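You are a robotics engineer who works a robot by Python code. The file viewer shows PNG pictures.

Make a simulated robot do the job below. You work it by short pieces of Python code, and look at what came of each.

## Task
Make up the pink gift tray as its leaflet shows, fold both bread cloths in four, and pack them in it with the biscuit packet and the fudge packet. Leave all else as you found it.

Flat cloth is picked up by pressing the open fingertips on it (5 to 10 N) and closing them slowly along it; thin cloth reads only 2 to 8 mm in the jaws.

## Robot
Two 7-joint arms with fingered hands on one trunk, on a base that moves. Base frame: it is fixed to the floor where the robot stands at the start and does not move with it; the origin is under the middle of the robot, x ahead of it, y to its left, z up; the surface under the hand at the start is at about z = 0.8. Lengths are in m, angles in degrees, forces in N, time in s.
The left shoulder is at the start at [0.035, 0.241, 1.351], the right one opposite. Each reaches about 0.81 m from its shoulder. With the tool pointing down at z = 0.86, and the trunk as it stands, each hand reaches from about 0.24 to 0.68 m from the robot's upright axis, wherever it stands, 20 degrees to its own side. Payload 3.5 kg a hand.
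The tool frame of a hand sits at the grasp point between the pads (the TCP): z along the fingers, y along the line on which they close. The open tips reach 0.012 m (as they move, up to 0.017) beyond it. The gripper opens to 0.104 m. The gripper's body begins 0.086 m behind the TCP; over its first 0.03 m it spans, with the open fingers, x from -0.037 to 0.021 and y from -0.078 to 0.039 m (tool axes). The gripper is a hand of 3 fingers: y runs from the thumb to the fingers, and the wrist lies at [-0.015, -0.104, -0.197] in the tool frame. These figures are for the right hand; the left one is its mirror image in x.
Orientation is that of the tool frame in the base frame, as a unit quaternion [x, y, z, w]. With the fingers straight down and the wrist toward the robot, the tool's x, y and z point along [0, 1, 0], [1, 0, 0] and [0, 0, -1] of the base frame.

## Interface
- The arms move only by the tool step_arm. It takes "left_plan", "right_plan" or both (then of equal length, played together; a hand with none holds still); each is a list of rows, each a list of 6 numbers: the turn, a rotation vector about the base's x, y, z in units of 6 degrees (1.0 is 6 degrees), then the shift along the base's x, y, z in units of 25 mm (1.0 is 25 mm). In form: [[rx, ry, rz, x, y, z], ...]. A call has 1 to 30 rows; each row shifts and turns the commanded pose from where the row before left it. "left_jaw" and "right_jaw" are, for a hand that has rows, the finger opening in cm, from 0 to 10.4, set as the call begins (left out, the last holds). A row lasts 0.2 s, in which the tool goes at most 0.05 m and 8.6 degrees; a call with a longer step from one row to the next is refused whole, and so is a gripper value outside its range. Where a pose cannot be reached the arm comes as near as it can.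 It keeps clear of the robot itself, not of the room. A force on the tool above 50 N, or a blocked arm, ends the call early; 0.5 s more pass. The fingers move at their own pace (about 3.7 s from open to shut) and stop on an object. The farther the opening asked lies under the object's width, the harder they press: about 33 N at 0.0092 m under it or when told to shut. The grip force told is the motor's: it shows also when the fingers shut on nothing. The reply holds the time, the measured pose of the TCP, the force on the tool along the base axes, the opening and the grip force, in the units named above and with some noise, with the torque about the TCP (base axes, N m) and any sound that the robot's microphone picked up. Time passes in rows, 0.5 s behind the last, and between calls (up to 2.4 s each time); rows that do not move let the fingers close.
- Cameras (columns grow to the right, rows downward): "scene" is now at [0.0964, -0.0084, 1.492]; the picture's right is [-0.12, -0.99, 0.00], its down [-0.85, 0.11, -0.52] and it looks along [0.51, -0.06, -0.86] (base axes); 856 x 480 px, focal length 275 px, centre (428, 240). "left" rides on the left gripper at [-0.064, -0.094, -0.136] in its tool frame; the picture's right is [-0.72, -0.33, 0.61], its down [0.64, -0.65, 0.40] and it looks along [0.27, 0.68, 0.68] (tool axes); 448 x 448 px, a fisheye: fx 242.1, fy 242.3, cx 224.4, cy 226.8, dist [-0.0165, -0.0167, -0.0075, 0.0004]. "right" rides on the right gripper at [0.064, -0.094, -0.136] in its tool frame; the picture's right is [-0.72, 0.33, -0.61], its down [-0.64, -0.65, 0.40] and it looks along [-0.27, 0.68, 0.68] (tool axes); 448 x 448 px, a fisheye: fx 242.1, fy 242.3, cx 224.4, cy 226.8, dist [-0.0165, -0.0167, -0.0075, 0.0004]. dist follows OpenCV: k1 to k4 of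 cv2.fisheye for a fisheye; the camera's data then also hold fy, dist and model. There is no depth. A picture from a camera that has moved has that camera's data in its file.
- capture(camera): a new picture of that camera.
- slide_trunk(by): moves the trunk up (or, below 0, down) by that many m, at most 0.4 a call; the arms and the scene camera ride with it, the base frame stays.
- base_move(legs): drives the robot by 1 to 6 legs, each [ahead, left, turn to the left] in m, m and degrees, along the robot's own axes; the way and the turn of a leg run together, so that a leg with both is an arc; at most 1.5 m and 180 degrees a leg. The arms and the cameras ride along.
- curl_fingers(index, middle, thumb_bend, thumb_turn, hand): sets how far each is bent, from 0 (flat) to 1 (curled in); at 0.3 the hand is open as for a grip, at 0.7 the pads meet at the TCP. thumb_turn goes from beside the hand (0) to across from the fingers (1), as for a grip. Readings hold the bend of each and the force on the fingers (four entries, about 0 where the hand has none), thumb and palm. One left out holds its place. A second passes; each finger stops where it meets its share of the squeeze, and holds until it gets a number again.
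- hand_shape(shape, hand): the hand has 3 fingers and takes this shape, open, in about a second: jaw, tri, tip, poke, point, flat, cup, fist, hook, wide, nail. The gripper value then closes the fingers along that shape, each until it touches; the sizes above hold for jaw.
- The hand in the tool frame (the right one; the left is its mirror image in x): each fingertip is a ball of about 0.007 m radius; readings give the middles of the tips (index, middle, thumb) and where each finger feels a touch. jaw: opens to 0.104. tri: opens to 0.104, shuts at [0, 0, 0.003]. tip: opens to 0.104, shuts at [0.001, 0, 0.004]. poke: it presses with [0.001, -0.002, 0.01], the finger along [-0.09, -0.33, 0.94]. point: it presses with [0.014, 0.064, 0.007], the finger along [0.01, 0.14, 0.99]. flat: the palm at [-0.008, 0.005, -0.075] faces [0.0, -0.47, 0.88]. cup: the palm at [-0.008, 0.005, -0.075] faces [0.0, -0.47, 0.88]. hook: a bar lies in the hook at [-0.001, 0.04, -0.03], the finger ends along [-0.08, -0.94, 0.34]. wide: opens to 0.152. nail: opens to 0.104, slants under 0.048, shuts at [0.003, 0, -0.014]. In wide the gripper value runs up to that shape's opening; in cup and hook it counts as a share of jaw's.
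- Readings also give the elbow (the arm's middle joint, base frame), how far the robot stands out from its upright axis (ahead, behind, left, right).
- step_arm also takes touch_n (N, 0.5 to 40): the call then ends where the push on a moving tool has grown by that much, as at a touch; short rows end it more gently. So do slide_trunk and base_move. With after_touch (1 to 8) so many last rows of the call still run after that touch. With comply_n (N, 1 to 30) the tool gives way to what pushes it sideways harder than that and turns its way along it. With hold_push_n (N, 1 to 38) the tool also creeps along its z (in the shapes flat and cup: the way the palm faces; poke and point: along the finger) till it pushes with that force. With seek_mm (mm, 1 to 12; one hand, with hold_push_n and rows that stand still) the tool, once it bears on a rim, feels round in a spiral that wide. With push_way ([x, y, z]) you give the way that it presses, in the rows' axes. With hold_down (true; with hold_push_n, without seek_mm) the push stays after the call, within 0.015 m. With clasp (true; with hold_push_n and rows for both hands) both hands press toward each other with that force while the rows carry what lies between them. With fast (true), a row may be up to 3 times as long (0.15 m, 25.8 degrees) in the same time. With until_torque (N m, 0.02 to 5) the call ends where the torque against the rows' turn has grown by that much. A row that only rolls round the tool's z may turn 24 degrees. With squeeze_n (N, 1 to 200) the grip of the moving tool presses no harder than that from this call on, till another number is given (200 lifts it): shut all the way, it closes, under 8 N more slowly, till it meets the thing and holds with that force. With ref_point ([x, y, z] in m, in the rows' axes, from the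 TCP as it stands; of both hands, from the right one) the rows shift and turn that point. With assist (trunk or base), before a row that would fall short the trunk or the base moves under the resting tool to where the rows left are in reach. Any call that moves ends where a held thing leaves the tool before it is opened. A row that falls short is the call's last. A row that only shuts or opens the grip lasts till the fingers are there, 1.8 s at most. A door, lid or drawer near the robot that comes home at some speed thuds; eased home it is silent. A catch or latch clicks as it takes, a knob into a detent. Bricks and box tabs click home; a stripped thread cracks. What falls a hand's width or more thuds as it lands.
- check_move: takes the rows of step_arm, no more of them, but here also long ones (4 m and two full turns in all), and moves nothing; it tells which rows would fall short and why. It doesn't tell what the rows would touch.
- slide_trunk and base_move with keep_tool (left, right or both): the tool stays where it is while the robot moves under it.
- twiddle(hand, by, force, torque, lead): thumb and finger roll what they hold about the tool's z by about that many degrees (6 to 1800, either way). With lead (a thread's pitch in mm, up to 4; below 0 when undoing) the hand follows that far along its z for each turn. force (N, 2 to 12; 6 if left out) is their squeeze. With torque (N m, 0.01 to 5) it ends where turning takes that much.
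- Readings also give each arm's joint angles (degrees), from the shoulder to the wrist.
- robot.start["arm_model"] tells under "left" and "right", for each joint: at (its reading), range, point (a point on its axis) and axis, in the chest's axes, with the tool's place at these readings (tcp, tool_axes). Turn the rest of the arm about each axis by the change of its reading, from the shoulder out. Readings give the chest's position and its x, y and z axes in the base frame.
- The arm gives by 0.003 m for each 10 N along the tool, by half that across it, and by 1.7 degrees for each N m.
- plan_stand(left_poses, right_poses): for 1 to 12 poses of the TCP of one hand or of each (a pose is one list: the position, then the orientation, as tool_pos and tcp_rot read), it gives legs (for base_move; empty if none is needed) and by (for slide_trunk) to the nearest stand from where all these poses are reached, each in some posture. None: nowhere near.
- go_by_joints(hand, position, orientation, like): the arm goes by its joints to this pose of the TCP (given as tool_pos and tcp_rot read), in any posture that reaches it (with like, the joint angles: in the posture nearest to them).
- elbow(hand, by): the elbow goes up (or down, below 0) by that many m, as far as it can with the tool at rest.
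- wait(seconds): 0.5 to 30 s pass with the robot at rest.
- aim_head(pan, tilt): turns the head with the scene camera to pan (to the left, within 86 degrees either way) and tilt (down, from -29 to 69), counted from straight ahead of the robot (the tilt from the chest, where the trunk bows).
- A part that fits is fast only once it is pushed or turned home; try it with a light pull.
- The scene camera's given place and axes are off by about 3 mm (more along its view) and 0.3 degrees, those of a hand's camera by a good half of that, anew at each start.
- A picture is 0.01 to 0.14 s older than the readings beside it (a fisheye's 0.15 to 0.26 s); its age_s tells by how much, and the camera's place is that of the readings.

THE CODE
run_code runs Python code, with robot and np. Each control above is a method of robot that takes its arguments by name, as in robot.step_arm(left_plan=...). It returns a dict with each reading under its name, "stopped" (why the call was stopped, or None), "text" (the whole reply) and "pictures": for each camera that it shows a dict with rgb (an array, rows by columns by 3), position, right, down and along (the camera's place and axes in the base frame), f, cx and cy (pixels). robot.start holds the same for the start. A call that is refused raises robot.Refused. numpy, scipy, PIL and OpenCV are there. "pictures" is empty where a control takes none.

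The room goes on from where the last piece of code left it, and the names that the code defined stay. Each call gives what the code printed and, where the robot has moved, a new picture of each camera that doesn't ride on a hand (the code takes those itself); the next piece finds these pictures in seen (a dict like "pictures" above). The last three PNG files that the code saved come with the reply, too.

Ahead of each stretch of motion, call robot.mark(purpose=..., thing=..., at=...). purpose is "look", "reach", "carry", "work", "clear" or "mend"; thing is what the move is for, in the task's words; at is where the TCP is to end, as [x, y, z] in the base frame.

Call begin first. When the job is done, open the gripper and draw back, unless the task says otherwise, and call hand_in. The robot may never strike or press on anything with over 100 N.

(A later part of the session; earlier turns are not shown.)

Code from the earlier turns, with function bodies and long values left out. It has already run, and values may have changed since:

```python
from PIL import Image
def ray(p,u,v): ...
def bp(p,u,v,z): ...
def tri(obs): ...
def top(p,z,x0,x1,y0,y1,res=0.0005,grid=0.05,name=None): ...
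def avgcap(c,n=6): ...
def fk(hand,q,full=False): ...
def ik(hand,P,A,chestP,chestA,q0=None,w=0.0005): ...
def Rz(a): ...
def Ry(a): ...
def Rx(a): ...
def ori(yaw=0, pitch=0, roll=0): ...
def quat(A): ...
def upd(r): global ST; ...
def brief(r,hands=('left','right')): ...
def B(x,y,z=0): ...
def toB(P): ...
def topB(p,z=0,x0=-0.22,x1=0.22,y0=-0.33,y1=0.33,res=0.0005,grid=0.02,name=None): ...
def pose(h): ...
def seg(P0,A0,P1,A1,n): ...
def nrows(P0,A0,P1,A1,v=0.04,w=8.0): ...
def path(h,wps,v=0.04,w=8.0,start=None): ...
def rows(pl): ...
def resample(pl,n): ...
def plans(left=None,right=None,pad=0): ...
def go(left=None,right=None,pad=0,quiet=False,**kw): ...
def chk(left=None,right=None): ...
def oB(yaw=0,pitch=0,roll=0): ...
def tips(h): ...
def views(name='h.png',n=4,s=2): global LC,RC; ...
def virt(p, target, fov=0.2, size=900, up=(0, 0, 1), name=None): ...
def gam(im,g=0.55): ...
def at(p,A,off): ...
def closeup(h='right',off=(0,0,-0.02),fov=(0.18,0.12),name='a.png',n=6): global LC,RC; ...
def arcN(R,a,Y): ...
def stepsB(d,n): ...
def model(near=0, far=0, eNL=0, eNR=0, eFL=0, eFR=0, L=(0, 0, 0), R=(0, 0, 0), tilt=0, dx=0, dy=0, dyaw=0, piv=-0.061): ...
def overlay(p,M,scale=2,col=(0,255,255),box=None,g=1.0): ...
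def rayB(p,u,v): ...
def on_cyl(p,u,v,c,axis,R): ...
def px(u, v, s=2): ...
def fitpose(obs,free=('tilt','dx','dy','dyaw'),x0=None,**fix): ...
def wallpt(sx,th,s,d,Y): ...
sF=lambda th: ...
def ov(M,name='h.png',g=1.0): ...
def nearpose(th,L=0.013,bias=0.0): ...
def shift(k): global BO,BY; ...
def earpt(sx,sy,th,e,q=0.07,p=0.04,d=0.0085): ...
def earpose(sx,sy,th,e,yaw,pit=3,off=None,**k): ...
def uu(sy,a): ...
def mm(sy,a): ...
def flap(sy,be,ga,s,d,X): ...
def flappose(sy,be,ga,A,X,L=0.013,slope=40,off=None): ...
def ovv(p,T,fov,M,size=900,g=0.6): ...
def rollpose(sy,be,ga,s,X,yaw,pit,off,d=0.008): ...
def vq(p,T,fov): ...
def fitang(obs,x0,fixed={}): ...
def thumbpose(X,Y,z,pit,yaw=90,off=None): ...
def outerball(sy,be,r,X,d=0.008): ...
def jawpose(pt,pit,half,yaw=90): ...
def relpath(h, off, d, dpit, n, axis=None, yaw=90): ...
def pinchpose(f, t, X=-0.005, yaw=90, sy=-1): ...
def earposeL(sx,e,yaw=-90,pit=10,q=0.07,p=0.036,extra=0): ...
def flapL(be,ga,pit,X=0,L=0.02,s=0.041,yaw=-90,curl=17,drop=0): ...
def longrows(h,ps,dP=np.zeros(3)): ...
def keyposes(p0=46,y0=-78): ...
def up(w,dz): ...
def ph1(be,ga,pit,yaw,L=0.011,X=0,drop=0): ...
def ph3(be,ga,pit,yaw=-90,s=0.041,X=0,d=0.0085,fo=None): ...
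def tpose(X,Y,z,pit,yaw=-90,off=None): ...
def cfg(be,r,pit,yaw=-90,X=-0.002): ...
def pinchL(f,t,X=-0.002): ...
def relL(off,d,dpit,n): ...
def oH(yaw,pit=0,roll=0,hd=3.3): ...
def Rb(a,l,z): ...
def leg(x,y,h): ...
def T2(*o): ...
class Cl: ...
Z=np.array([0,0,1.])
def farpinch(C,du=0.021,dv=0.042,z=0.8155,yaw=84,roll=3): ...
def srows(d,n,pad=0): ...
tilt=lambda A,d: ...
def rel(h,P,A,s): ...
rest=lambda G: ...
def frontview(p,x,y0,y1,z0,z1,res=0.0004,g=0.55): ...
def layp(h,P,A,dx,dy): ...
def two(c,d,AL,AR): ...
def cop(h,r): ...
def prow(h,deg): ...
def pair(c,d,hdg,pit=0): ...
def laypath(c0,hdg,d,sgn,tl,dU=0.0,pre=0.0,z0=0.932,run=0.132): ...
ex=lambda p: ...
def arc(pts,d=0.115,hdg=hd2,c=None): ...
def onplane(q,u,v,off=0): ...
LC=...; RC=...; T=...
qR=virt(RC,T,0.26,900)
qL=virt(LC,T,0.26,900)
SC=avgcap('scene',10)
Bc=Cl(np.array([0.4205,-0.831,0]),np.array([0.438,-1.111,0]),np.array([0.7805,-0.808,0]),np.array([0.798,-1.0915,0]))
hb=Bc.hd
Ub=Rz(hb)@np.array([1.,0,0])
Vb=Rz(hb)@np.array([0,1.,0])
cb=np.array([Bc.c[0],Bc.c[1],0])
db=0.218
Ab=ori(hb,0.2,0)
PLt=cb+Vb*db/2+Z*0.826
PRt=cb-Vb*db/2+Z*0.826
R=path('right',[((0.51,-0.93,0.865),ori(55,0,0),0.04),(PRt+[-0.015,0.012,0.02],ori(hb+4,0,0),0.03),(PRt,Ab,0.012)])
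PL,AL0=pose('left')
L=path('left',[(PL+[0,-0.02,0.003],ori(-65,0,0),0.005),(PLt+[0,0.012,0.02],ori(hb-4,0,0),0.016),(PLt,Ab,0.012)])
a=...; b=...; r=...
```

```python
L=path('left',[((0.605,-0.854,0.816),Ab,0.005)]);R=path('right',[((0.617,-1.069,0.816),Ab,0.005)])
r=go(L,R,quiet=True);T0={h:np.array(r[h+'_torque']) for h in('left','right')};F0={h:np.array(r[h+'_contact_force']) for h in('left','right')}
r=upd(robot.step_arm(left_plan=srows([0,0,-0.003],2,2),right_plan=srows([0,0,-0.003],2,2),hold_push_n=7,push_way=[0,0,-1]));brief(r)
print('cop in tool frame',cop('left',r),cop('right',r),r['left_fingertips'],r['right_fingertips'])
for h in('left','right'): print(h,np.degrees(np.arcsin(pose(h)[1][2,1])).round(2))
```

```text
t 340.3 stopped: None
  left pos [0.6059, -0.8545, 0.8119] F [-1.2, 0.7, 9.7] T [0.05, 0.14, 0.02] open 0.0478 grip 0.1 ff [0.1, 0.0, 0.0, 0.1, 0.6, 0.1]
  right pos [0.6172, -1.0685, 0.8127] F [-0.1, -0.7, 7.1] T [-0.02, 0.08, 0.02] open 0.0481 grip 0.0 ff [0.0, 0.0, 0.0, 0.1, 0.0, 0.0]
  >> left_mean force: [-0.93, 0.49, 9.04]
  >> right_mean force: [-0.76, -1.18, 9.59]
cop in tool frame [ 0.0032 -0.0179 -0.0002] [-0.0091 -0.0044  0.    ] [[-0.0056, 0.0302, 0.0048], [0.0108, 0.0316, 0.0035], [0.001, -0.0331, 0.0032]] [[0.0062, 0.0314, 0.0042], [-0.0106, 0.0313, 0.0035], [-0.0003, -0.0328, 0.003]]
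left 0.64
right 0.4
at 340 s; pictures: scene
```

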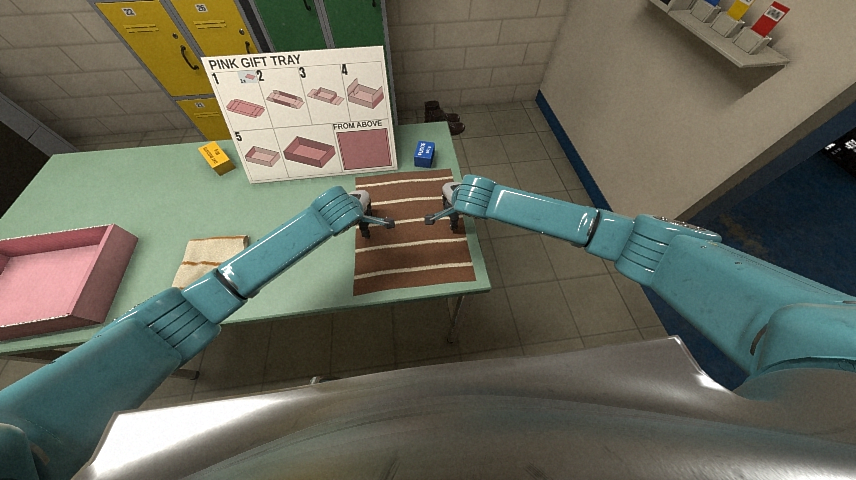

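```python
robot.mark(purpose='work',thing='brown bread cloth',at=[0.617,-1.069,0.812])
r=upd(robot.step_arm(left_plan=srows([0,0,0],10),right_plan=srows([0,0,0],10),left_jaw=0,right_jaw=0,squeeze_n=12,hold_push_n=6,push_way=[0,0,-1]));brief(r)
print(r['left_fingertips'],r['right_fingertips'])
LC=avgcap('left',6);RC=avgcap('right',6)
a=ovv(RC,pose('right')[0]+Vb*0.02,0.14,None,900,0.5);b=ovv(LC,pose('left')[0]-Vb*0.02,0.14,None,900,0.5)
Image.fromarray(np.hstack([b,a])).save('a.png')
```

```text
t 344.8 stopped: None
  left pos [0.6058, -0.8549, 0.8138] F [0.2, -0.5, 6.4] T [0.04, -0.07, 0.03] open 0.0 grip 12.2 ff [0.0, 0.0, 0.1, 0.1, 0.1, 0.0]
  right pos [0.617, -1.0682, 0.8136] F [-0.6, 1.1, 5.2] T [0.05, 0.06, 0.0] open 0.0 grip 12.1 ff [0.0, 0.0, 0.0, 0.0, 0.0, 0.0]
  >> left_mean force: [-0.01, -0.61, 5.9]
  >> right_mean force: [-0.94, 0.49, 5.97]
[[-0.007, 0.0043, 0.0033], [0.0094, 0.0025, 0.0034], [-0.0003, -0.009, 0.003]] [[0.005, 0.0023, 0.0034], [-0.0103, 0.0024, 0.005], [-0.0011, -0.0108, 0.0035]]
at 345 s; pictures: scene, a.png
```

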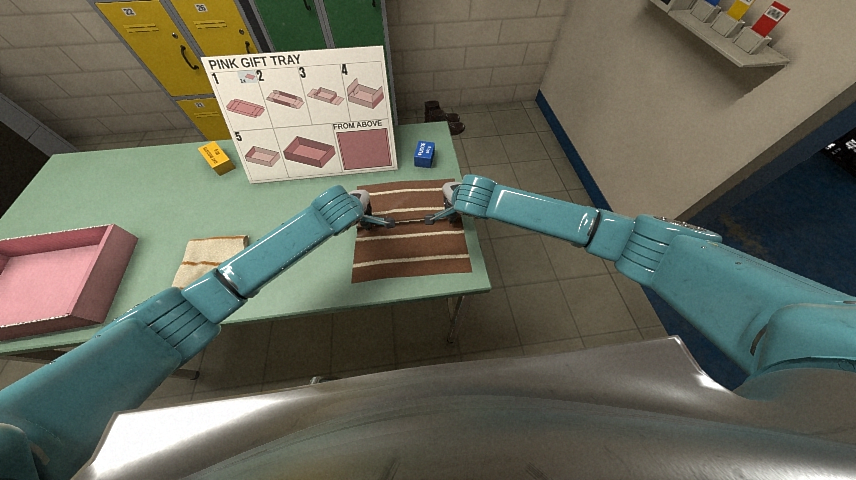

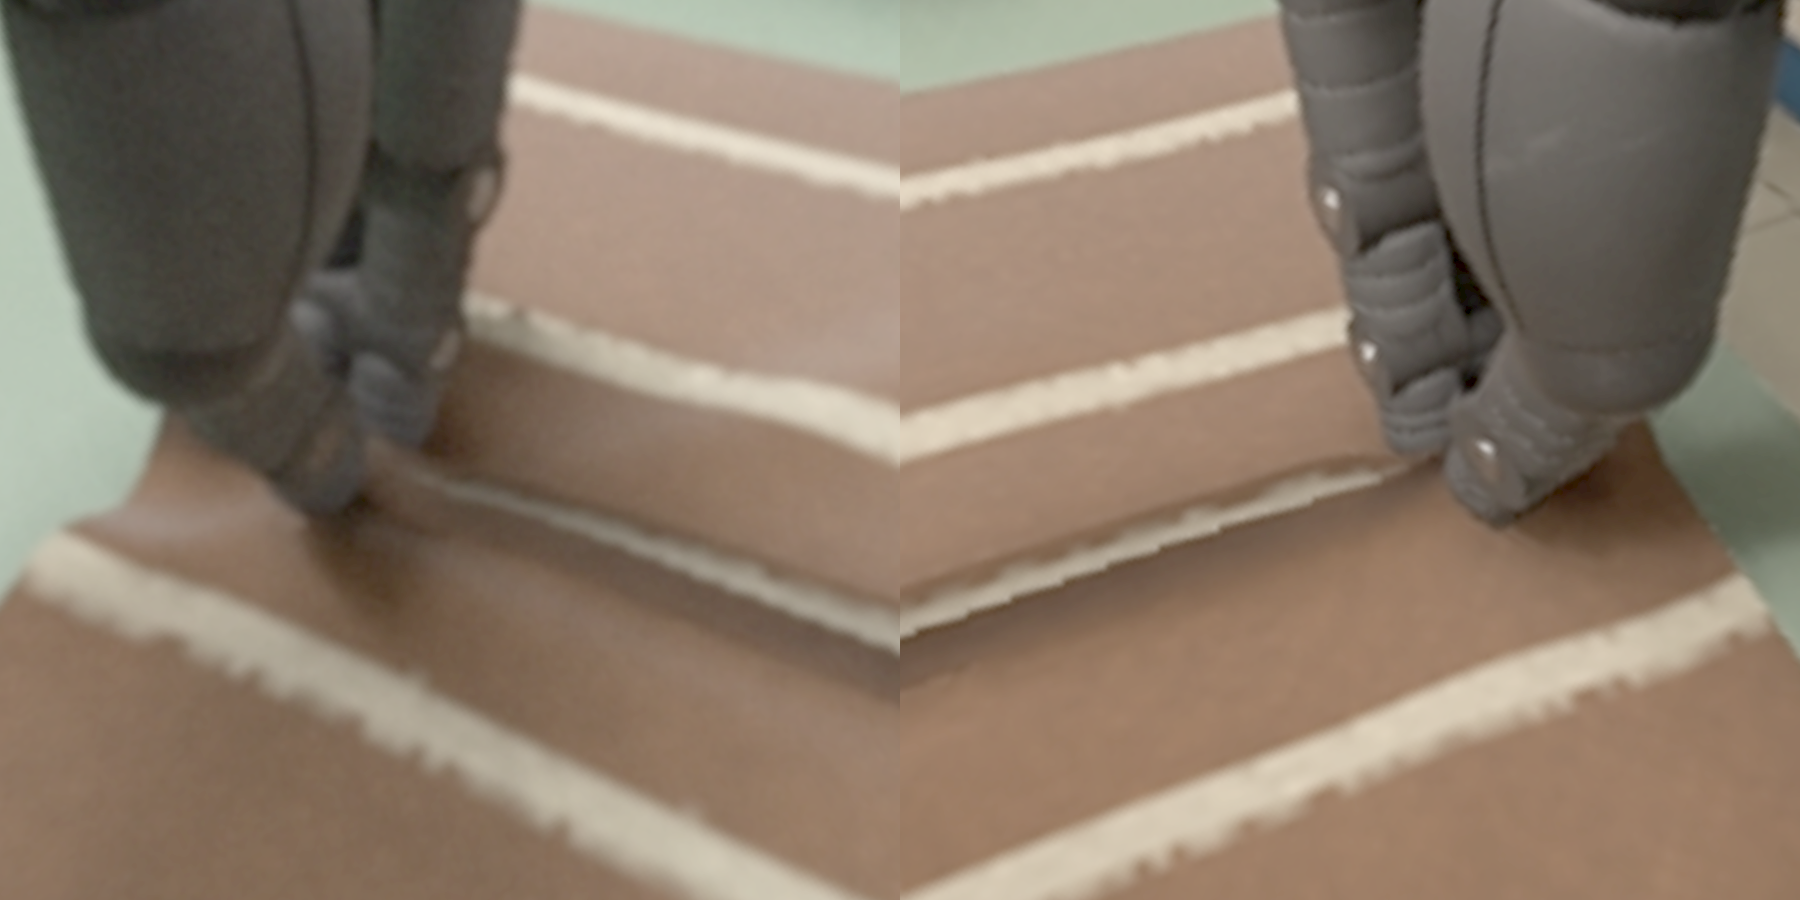

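```python
PL,_=pose('left');PR,_=pose('right');cb2=(PL+PR)/2;cb2[2]=0;db2=np.linalg.norm((PL-PR)[:2])-0.003;print(cb2,db2)
def side(pts,c=None,d=None,start=(None,None)):
    c=cb2 if c is None else c;d=db2 if d is None else d
    L=path('left',[(c+Ub*s+Vb*d/2+Z*z,ori(hb,p,0),v) for s,z,p,v in pts],start=start[0]);R=path('right',[(c+Ub*s-Vb*d/2+Z*z,ori(hb,p,0),v) for s,z,p,v in pts],start=start[1])
    return L,R
up=[(0,0.828,0,0.008),(0.005,0.90,0,0.022),(0.03,0.97,0,0.025),(0.07,0.99,0,0.02),(0.085,0.988,0,0.008)]
lay=[(0.075,0.972,0,0.01),(0.03,0.955,0,0.014),(-0.02,0.932,2,0.016),(-0.08,0.882,7,0.018),(-0.135,0.831,12,0.016),(-0.145,0.821,12,0.008)]
Lc,Rc=side([(s,z,p,0.045) for s,z,p,v in up+lay+[(-0.185,0.825,3,0)]]);r=chk(Lc,Rc)
if 'every row' in r['text']:
    L,R=side(up)
    robot.mark(purpose='work',thing='brown bread cloth',at=R[-1][0].tolist())
    r=go(L,R);print(r['left_fingertips'],r['right_fingertips'])
    views(n=6)
    SC=avgcap('scene',8);Image.fromarray(ovv(SC,cb2+Ub*0.085+Z*0.88,0.4,None,900,0.55)).save('b.png')
```

```text
[ 0.6114  -0.96155  0.     ] 0.21059384354423705
every row is in reach
left fingertips at the last pose, as now bent (base frame): [[0.424, -0.873, 0.817], [0.422, -0.856, 0.817], [0.411, -0.868, 0.817]]
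right fingertips at the last pose, as now bent (base frame): [[0.434, -1.073, 0.818], [0.436, -1.088, 0.818], [0.422, -1.08, 0.818]]
t 348.1 stopped: None
  left pos [0.6892, -0.8499, 0.9839] F [-0.8, -0.9, -0.2] T [0.07, -0.12, 0.05] open 0.0 grip 11.5 ff [0.1, 0.0, 0.0, 0.1, 0.1, 0.0]
  right pos [0.702, -1.0627, 0.9847] F [-0.4, 0.0, -0.2] T [0.02, -0.05, 0.01] open 0.0 grip 11.7 ff [0.0, 0.1, 0.0, 0.0, 0.0, 0.0]
[[-0.007, 0.0043, 0.0033], [0.0094, 0.0025, 0.0034], [-0.0003, -0.009, 0.003]] [[0.005, 0.0023, 0.0034], [-0.0103, 0.0024, 0.005], [-0.0011, -0.0108, 0.0035]]
at 350 s; pictures: scene, h.png, b.png
```

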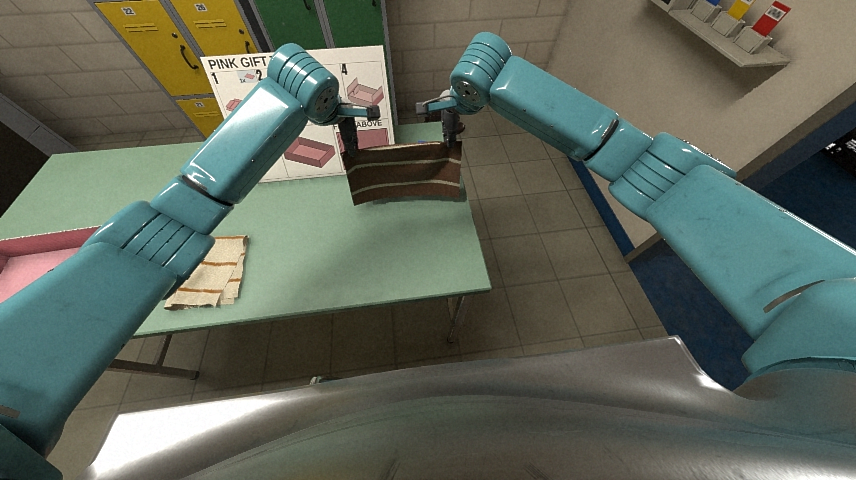

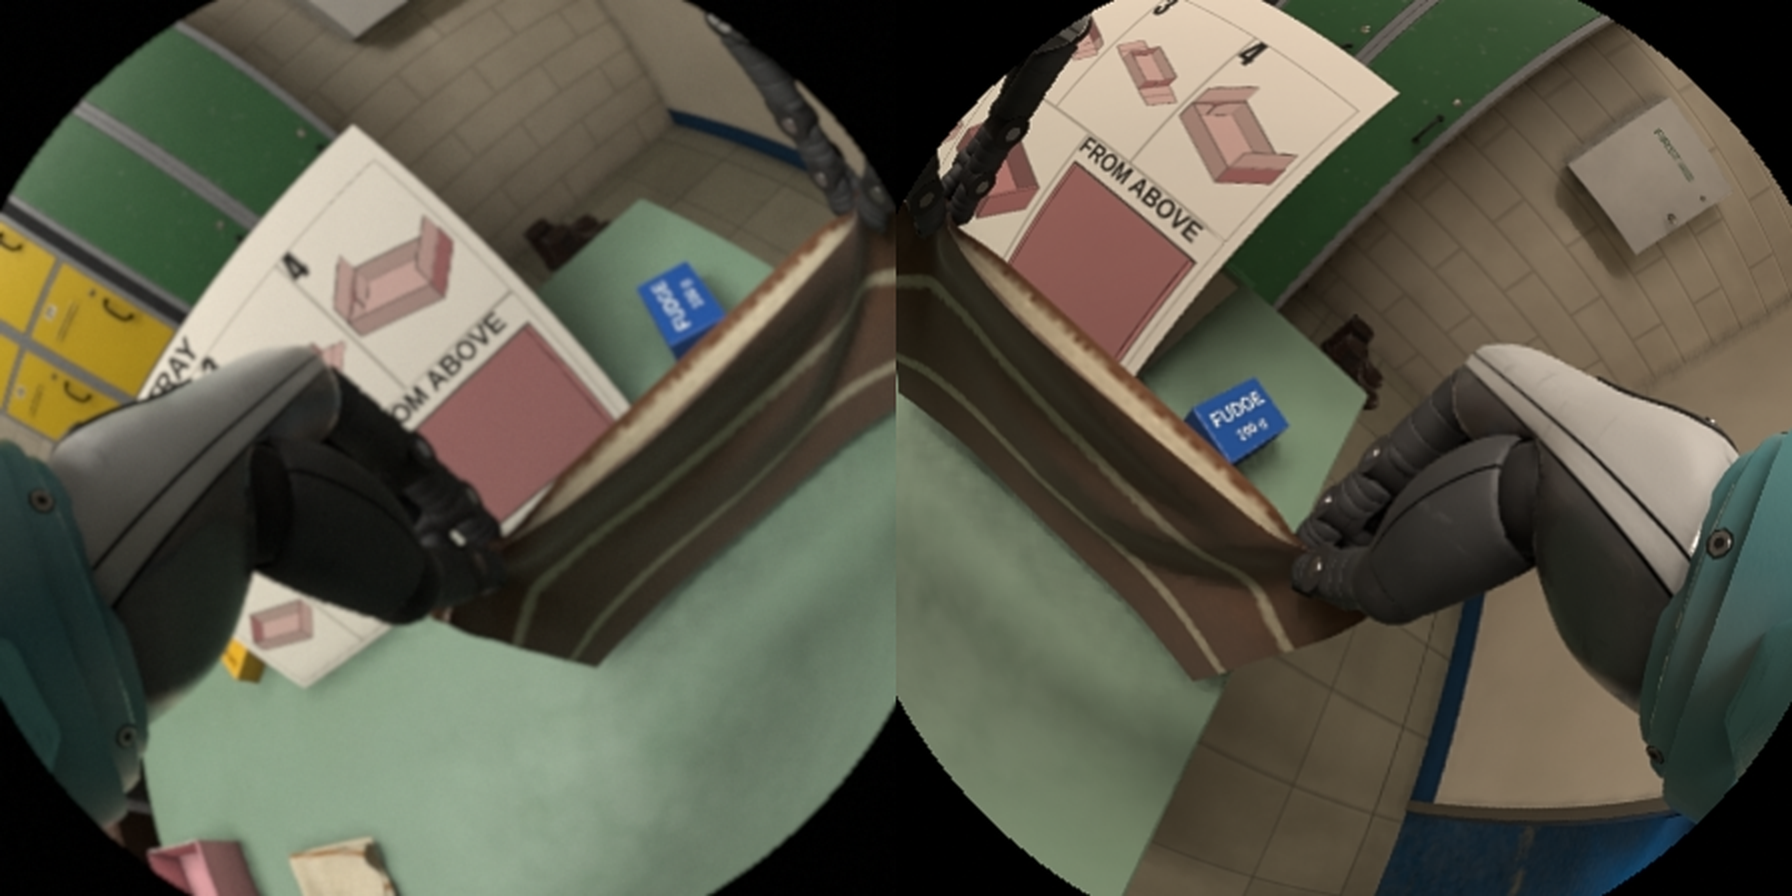

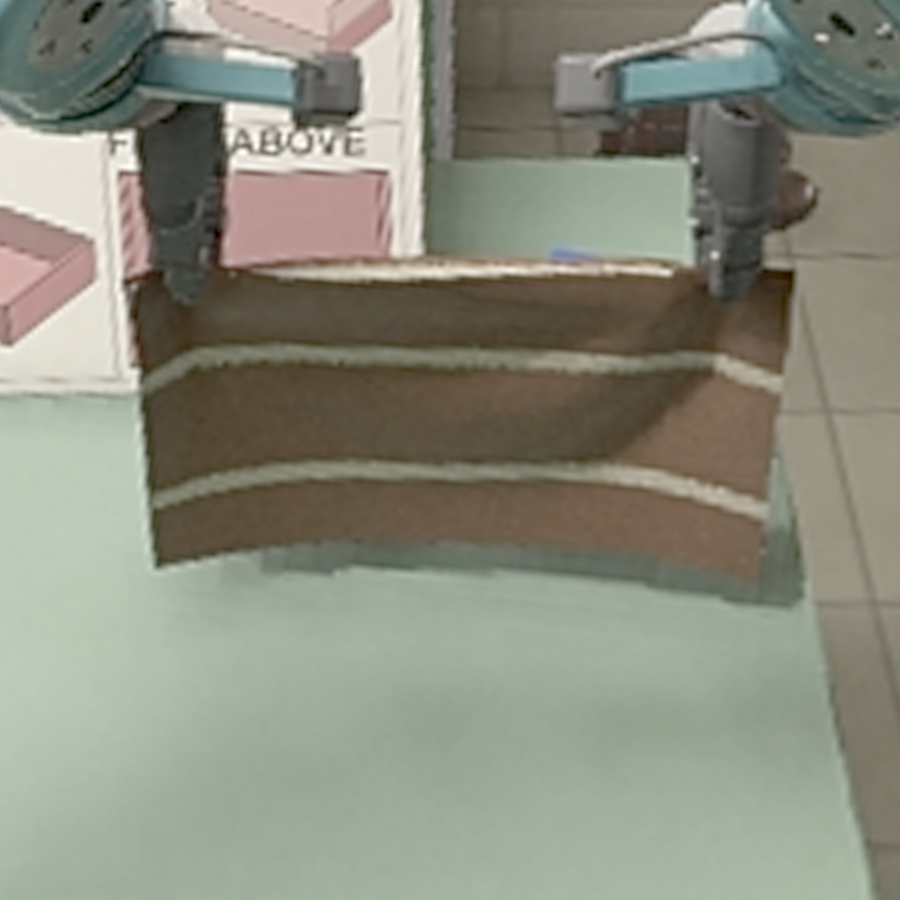

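```python
FL1,FR1=LC,RC   # keep for the fudge packet
S0=dict(SC);S0['position']=SC['position']-np.array([0.006,0,0])
print('corners',T2((S0,352.5,205),px(598,666)).round(3),T2((S0,461.5,196),px(1195,680)).round(3))
lay=[(0.076,0.972,0,0.01),(0.03,0.953,0,0.014),(-0.025,0.928,2,0.016),(-0.08,0.882,7,0.018),(-0.135,0.831,12,0.016),(-0.144,0.821,12,0.008)]
L,R=side(lay);r=chk(L,R)
if 'every row' in r['text']:
    robot.mark(purpose='work',thing='brown bread cloth',at=R[-1][0].tolist())
    r=go(L,R)
    views(n=6)
    SC=avgcap('scene',8);Image.fromarray(gam(top(SC,0.805,0.38,0.72,-1.16,-0.76,res=0.0004,grid=0.05),0.7)).save('t.png')
```

```text
corners [ 0.663 -0.82   0.822] [ 0.671 -1.101  0.824]
every row is in reach
left fingertips at the last pose, as now bent (base frame): [[0.466, -0.872, 0.818], [0.464, -0.855, 0.818], [0.453, -0.866, 0.816]]
right fingertips at the last pose, as now bent (base frame): [[0.476, -1.069, 0.818], [0.478, -1.084, 0.818], [0.464, -1.076, 0.816]]
t 354.6 stopped: None
  left pos [0.4616, -0.8651, 0.8212] F [-0.1, 0.2, 0.6] T [-0.03, 0.04, -0.03] open 0.0 grip 12.3 ff [0.0, 0.1, 0.1, 0.0, 0.1, 0.1]
  right pos [0.4737, -1.0746, 0.8216] F [0.1, -0.3, -0.2] T [0.05, -0.01, 0.04] open 0.0 grip 11.5 ff [0.0, 0.1, 0.0, 0.0, 0.1, 0.0]
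at 355 s; pictures: scene, h.png, t.png
```

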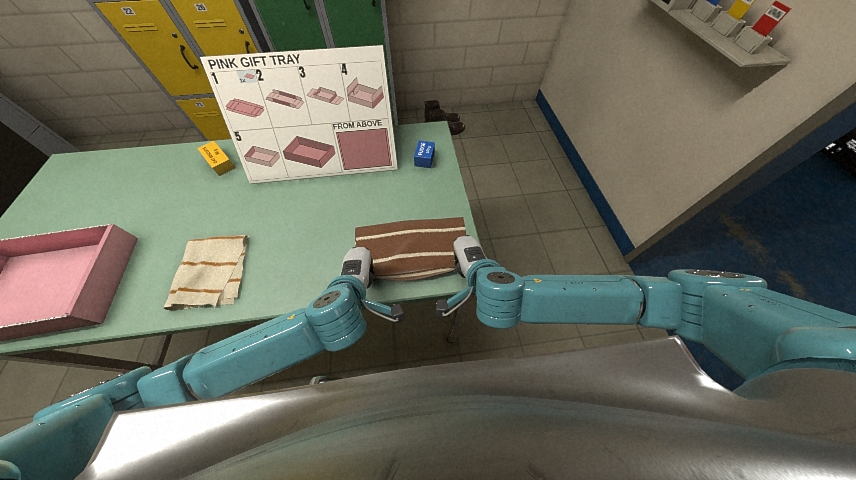

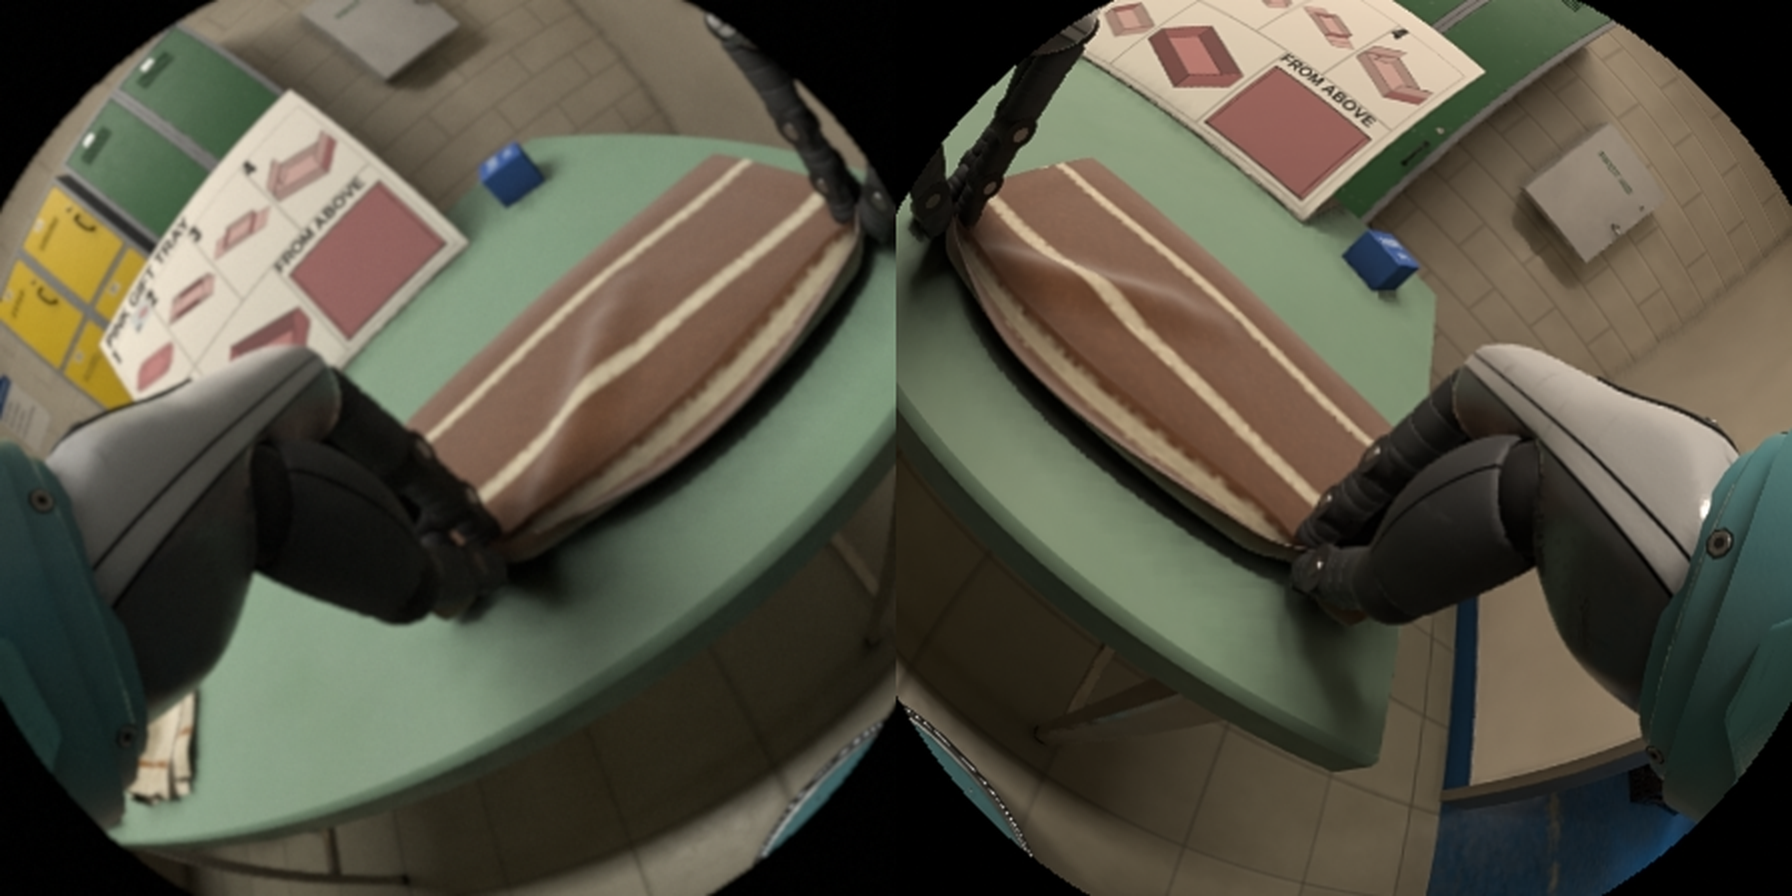

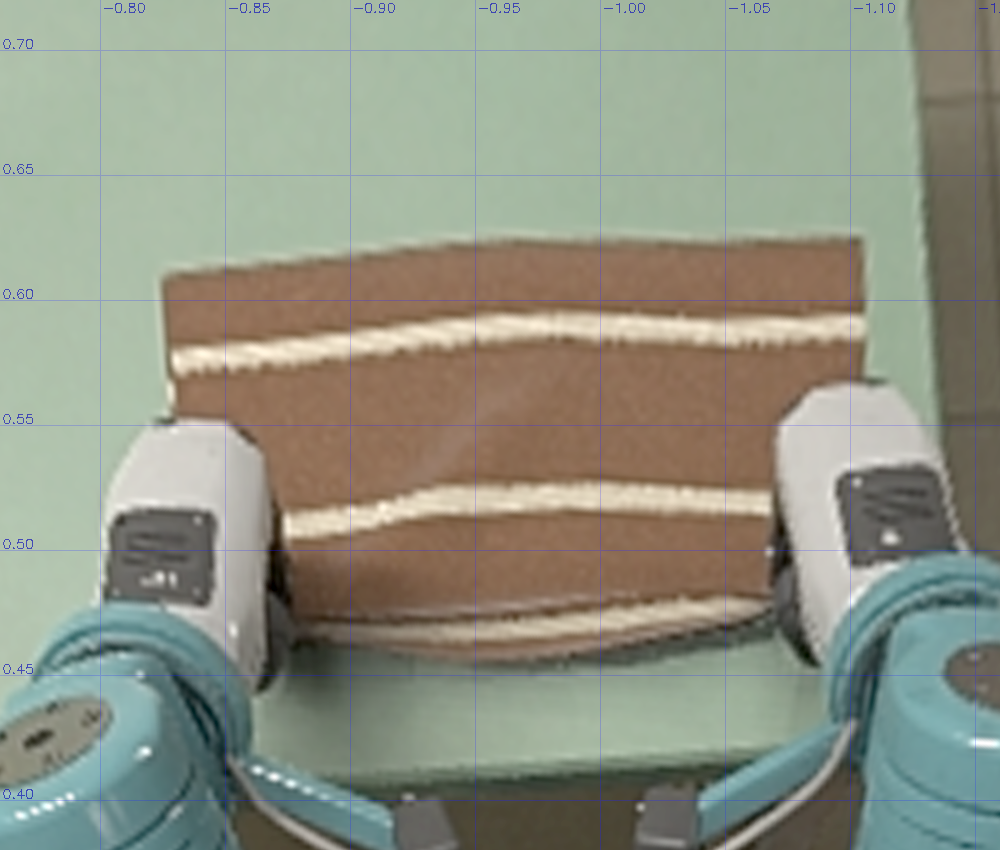

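```python
L,R=side([(-0.146,0.822,12,0.0006),(-0.168,0.824,6,0.006),(-0.176,0.848,2,0.012)])
print(len(L));r=chk(L,R)
AL=ori(hb-90,0.2,0);AR=ori(hb+90,0.1,0)
PLt=np.array([0.578,-0.9665,0.829]);PRt=np.array([0.471,-0.973,0.829])
L2=path('left',[((0.51,-0.865,0.868),ori(-35,0,0),0.03),((0.574,-0.93,0.856),ori(hb-82,0,0),0.025),(PLt,AL,0.015)],start=L[-1])
R2=path('right',[((0.45,-1.075,0.866),ori(45,0,0),0.02),((0.467,-1.01,0.856),ori(hb+82,0,0),0.02),(PRt,AR,0.015)],start=R[-1])
print(len(L2),len(R2))
n=max(len(L2),len(R2))-1
r2=chk(L+resample(L2,n)[1:],R+resample(R2,n)[1:])
if 'every row' in r['text'] and 'every row' in r2['text']:
    robot.mark(purpose='clear',thing='brown bread cloth',at=R[-1][0].tolist())
    r=go(L,R,left_jaw=3.0,right_jaw=3.0,quiet=True)
    robot.mark(purpose='reach',thing='brown bread cloth',at=PRt.tolist())
    L2[0]=pose('left');R2[0]=pose('right')
    r=go(L2,R2,left_jaw=6.0,right_jaw=5.4)
    views(n=8)
    a=gam(top(LC,0.804,0.40,0.66,-1.02,-0.80,res=0.0003,grid=0.02),0.55)
    b=gam(top(RC,0.804,0.40,0.66,-1.14,-0.84,res=0.0003,grid=0.02),0.5)
    Image.fromarray(np.hstack([a,b])).save('b.png')
    SC=avgcap('scene',8);Image.fromarray(gam(top(SC,0.805,0.38,0.72,-1.16,-0.76,res=0.0004,grid=0.05),0.7)).save('t.png')
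```

```text
12
every row is in reach
left fingertips at the last pose, as now bent (base frame): [[0.434, -0.873, 0.844], [0.432, -0.856, 0.844], [0.42, -0.868, 0.844]]
right fingertips at the last pose, as now bent (base frame): [[0.443, -1.072, 0.844], [0.445, -1.087, 0.844], [0.431, -1.079, 0.844]]
16 17
every row is in reach
left fingertips at the last pose, as now bent (base frame): [[0.571, -0.971, 0.825], [0.588, -0.969, 0.825], [0.576, -0.958, 0.826]]
right fingertips at the last pose, as now bent (base frame): [[0.465, -0.972, 0.824], [0.48, -0.97, 0.824], [0.472, -0.985, 0.825]]
t 361.0 stopped: None
  left pos [0.5777, -0.9672, 0.829] F [0.0, -0.1, -0.2] T [-0.01, 0.02, 0.01] open 0.0583 grip 0.0 ff [0.0, 0.0, 0.0, 0.0, 0.0, 0.0]
  right pos [0.4707, -0.9724, 0.8285] F [0.3, -0.4, 0.5] T [0.01, 0.01, 0.0] open 0.0528 grip 0.0 ff [0.0, 0.1, 0.0, 0.0, 0.0, 0.0]
at 361 s; pictures: scene, h.png, b.png, t.png
```

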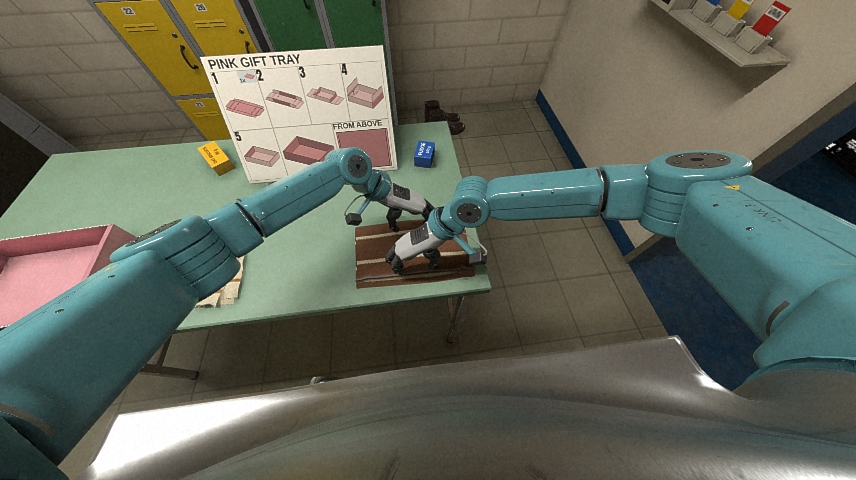

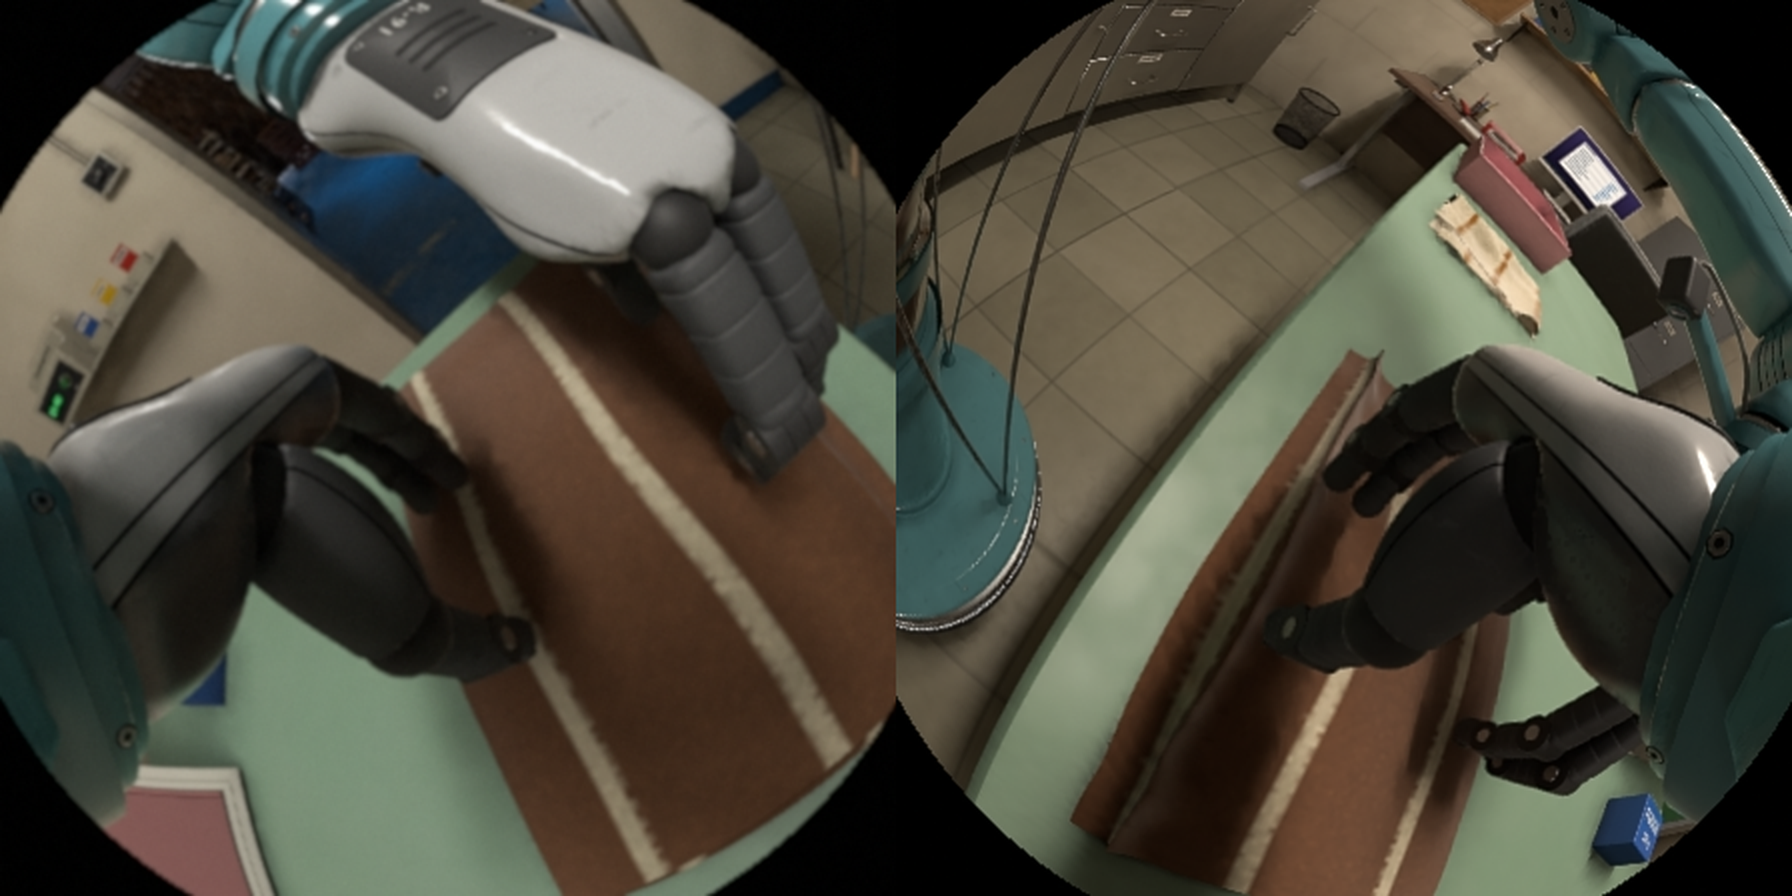

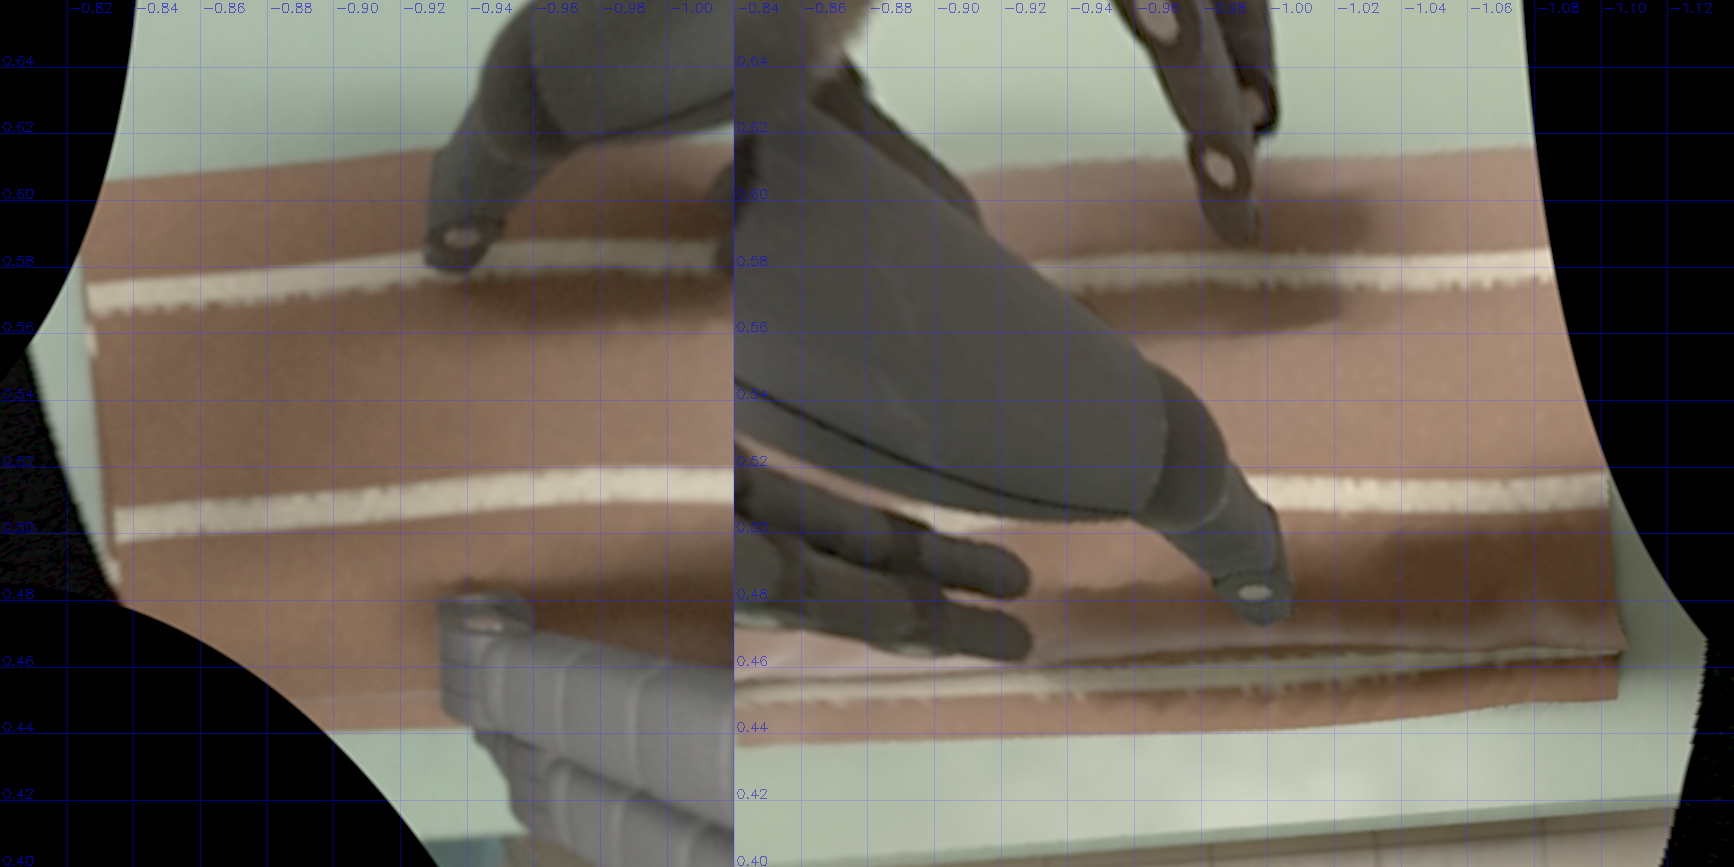

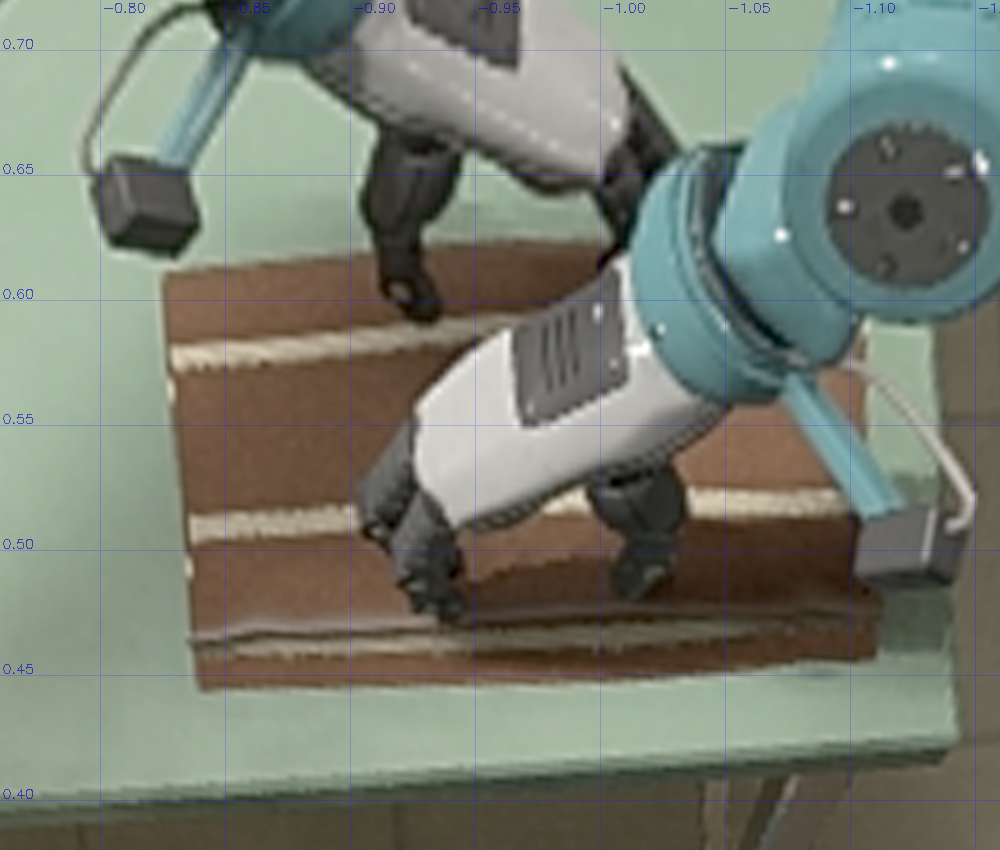

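```python
L=path('left',[((0.577,-0.9663,0.817),ori(hb-90,0.0,0),0.005)]);R=path('right',[((0.4745,-0.9705,0.8175),ori(hb+90,0.0,0),0.005)])
r=go(L,R,quiet=True);T0={h:np.array(r[h+'_torque']) for h in('left','right')};F0={h:np.array(r[h+'_contact_force']) for h in('left','right')}
r=upd(robot.step_arm(left_plan=srows([0,0,-0.003],2,2),right_plan=srows([0,0,-0.003],2,2),hold_push_n=7,push_way=[0,0,-1]));brief(r)
cl,cr=cop('left',r),cop('right',r)
print('cop in tool frame',cl,cr,r['left_fingertips'],r['right_fingertips'])
```

```text
t 363.3 stopped: None
  left pos [0.5778, -0.966, 0.8127] F [-0.9, 0.4, 8.7] T [-0.05, -0.05, 0.01] open 0.0592 grip 0.0 ff [0.0, 0.0, 0.0, 0.0, 0.0, 0.0]
  right pos [0.4752, -0.9704, 0.8133] F [-0.7, -1.1, 9.7] T [-0.08, 0.0, -0.02] open 0.0542 grip 0.0 ff [0.0, 0.0, 0.0, 0.0, 0.0, 0.1]
  >> left_mean force: [-0.95, 0.51, 9.26]
  >> right_mean force: [-0.09, -1.53, 9.34]
cop in tool frame [-0.0016  0.0165  0.0001] [-0.0024 -0.0081 -0.    ] [[-0.0066, 0.0363, 0.0043], [0.0102, 0.0355, 0.0042], [-0.0002, -0.0381, 0.0028]] [[0.0061, 0.0326, 0.0041], [-0.0108, 0.0337, 0.0038], [0.0, -0.0348, 0.0026]]
at 363 s; pictures: scene
```

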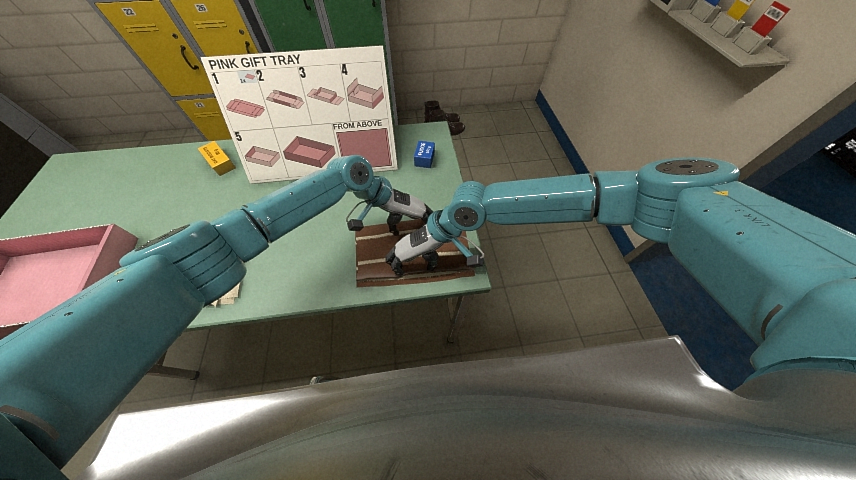

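```python
robot.mark(purpose='work',thing='brown bread cloth',at=[0.475,-0.970,0.88])
r=upd(robot.step_arm(left_plan=srows([0,0,0],12),right_plan=srows([0,0,0],12),left_jaw=0,right_jaw=0,squeeze_n=14,hold_push_n=7,push_way=[0,0,-1]));brief(r)
print(r['left_fingertips'],r['right_fingertips'])
PL,_=pose('left');PR,_=pose('right')
AL=ori(hb-90,0,0);AR=ori(hb+90,0,0)
L=path('left',[(PL+[-0.001,0,0.015],AL,0.008),(PL+[-0.0015,0,0.07],AL,0.018)]);R=path('right',[(PR+[0.001,0,0.015],AR,0.008),(PR+[0.0015,0,0.07],AR,0.018)])
r=go(L,R);print(r['left_fingertips'],r['right_fingertips'])
views(n=8)
a=ovv(RC,np.array([0.52,-0.985,0.84]),0.28,None,900,0.5)
b=ovv(LC,np.array([0.54,-0.945,0.84]),0.28,None,900,0.5)
Image.fromarray(np.hstack([b,a])).save('a.png')
```

```text
t 368.9 stopped: None
  left pos [0.5782, -0.9663, 0.8134] F [-1.5, -0.5, 7.9] T [0.06, -0.07, 0.03] open 0.0 grip 13.9 ff [0.0, 0.0, 0.1, 0.1, 0.1, 0.0]
  right pos [0.4751, -0.9709, 0.8135] F [0.6, -0.5, 5.6] T [0.03, 0.04, 0.0] open 0.0 grip 14.0 ff [0.0, 0.1, 0.0, 0.0, 0.0, 0.0]
  >> left_mean force: [-1.21, -0.51, 6.73]
  >> right_mean force: [-0.29, -0.6, 6.97]
[[-0.0042, 0.003, 0.004], [0.0113, 0.0038, 0.0043], [0.0003, -0.0117, 0.0032]] [[0.0019, 0.002, 0.0033], [-0.0107, 0.0033, 0.0043], [-0.0027, -0.0126, 0.0029]]
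t 371.2 stopped: None
  left pos [0.5764, -0.9654, 0.8793] F [-0.1, -0.7, -0.9] T [0.01, 0.0, -0.03] open 0.0 grip 13.6 ff [0.0, 0.1, 0.0, 0.0, 0.0, 0.0]
  right pos [0.4757, -0.9708, 0.8807] F [0.2, -0.6, -0.9] T [0.14, 0.03, 0.0] open 0.0 grip 14.1 ff [0.0, 0.0, 0.0, 0.1, 0.0, 0.0]
[[-0.0042, 0.003, 0.004], [0.0113, 0.0038, 0.0043], [0.0003, -0.0117, 0.0032]] [[0.002, 0.0026, 0.0038], [-0.011, 0.0029, 0.0034], [-0.0027, -0.0126, 0.0029]]
at 375 s; pictures: scene, h.png, a.png
```

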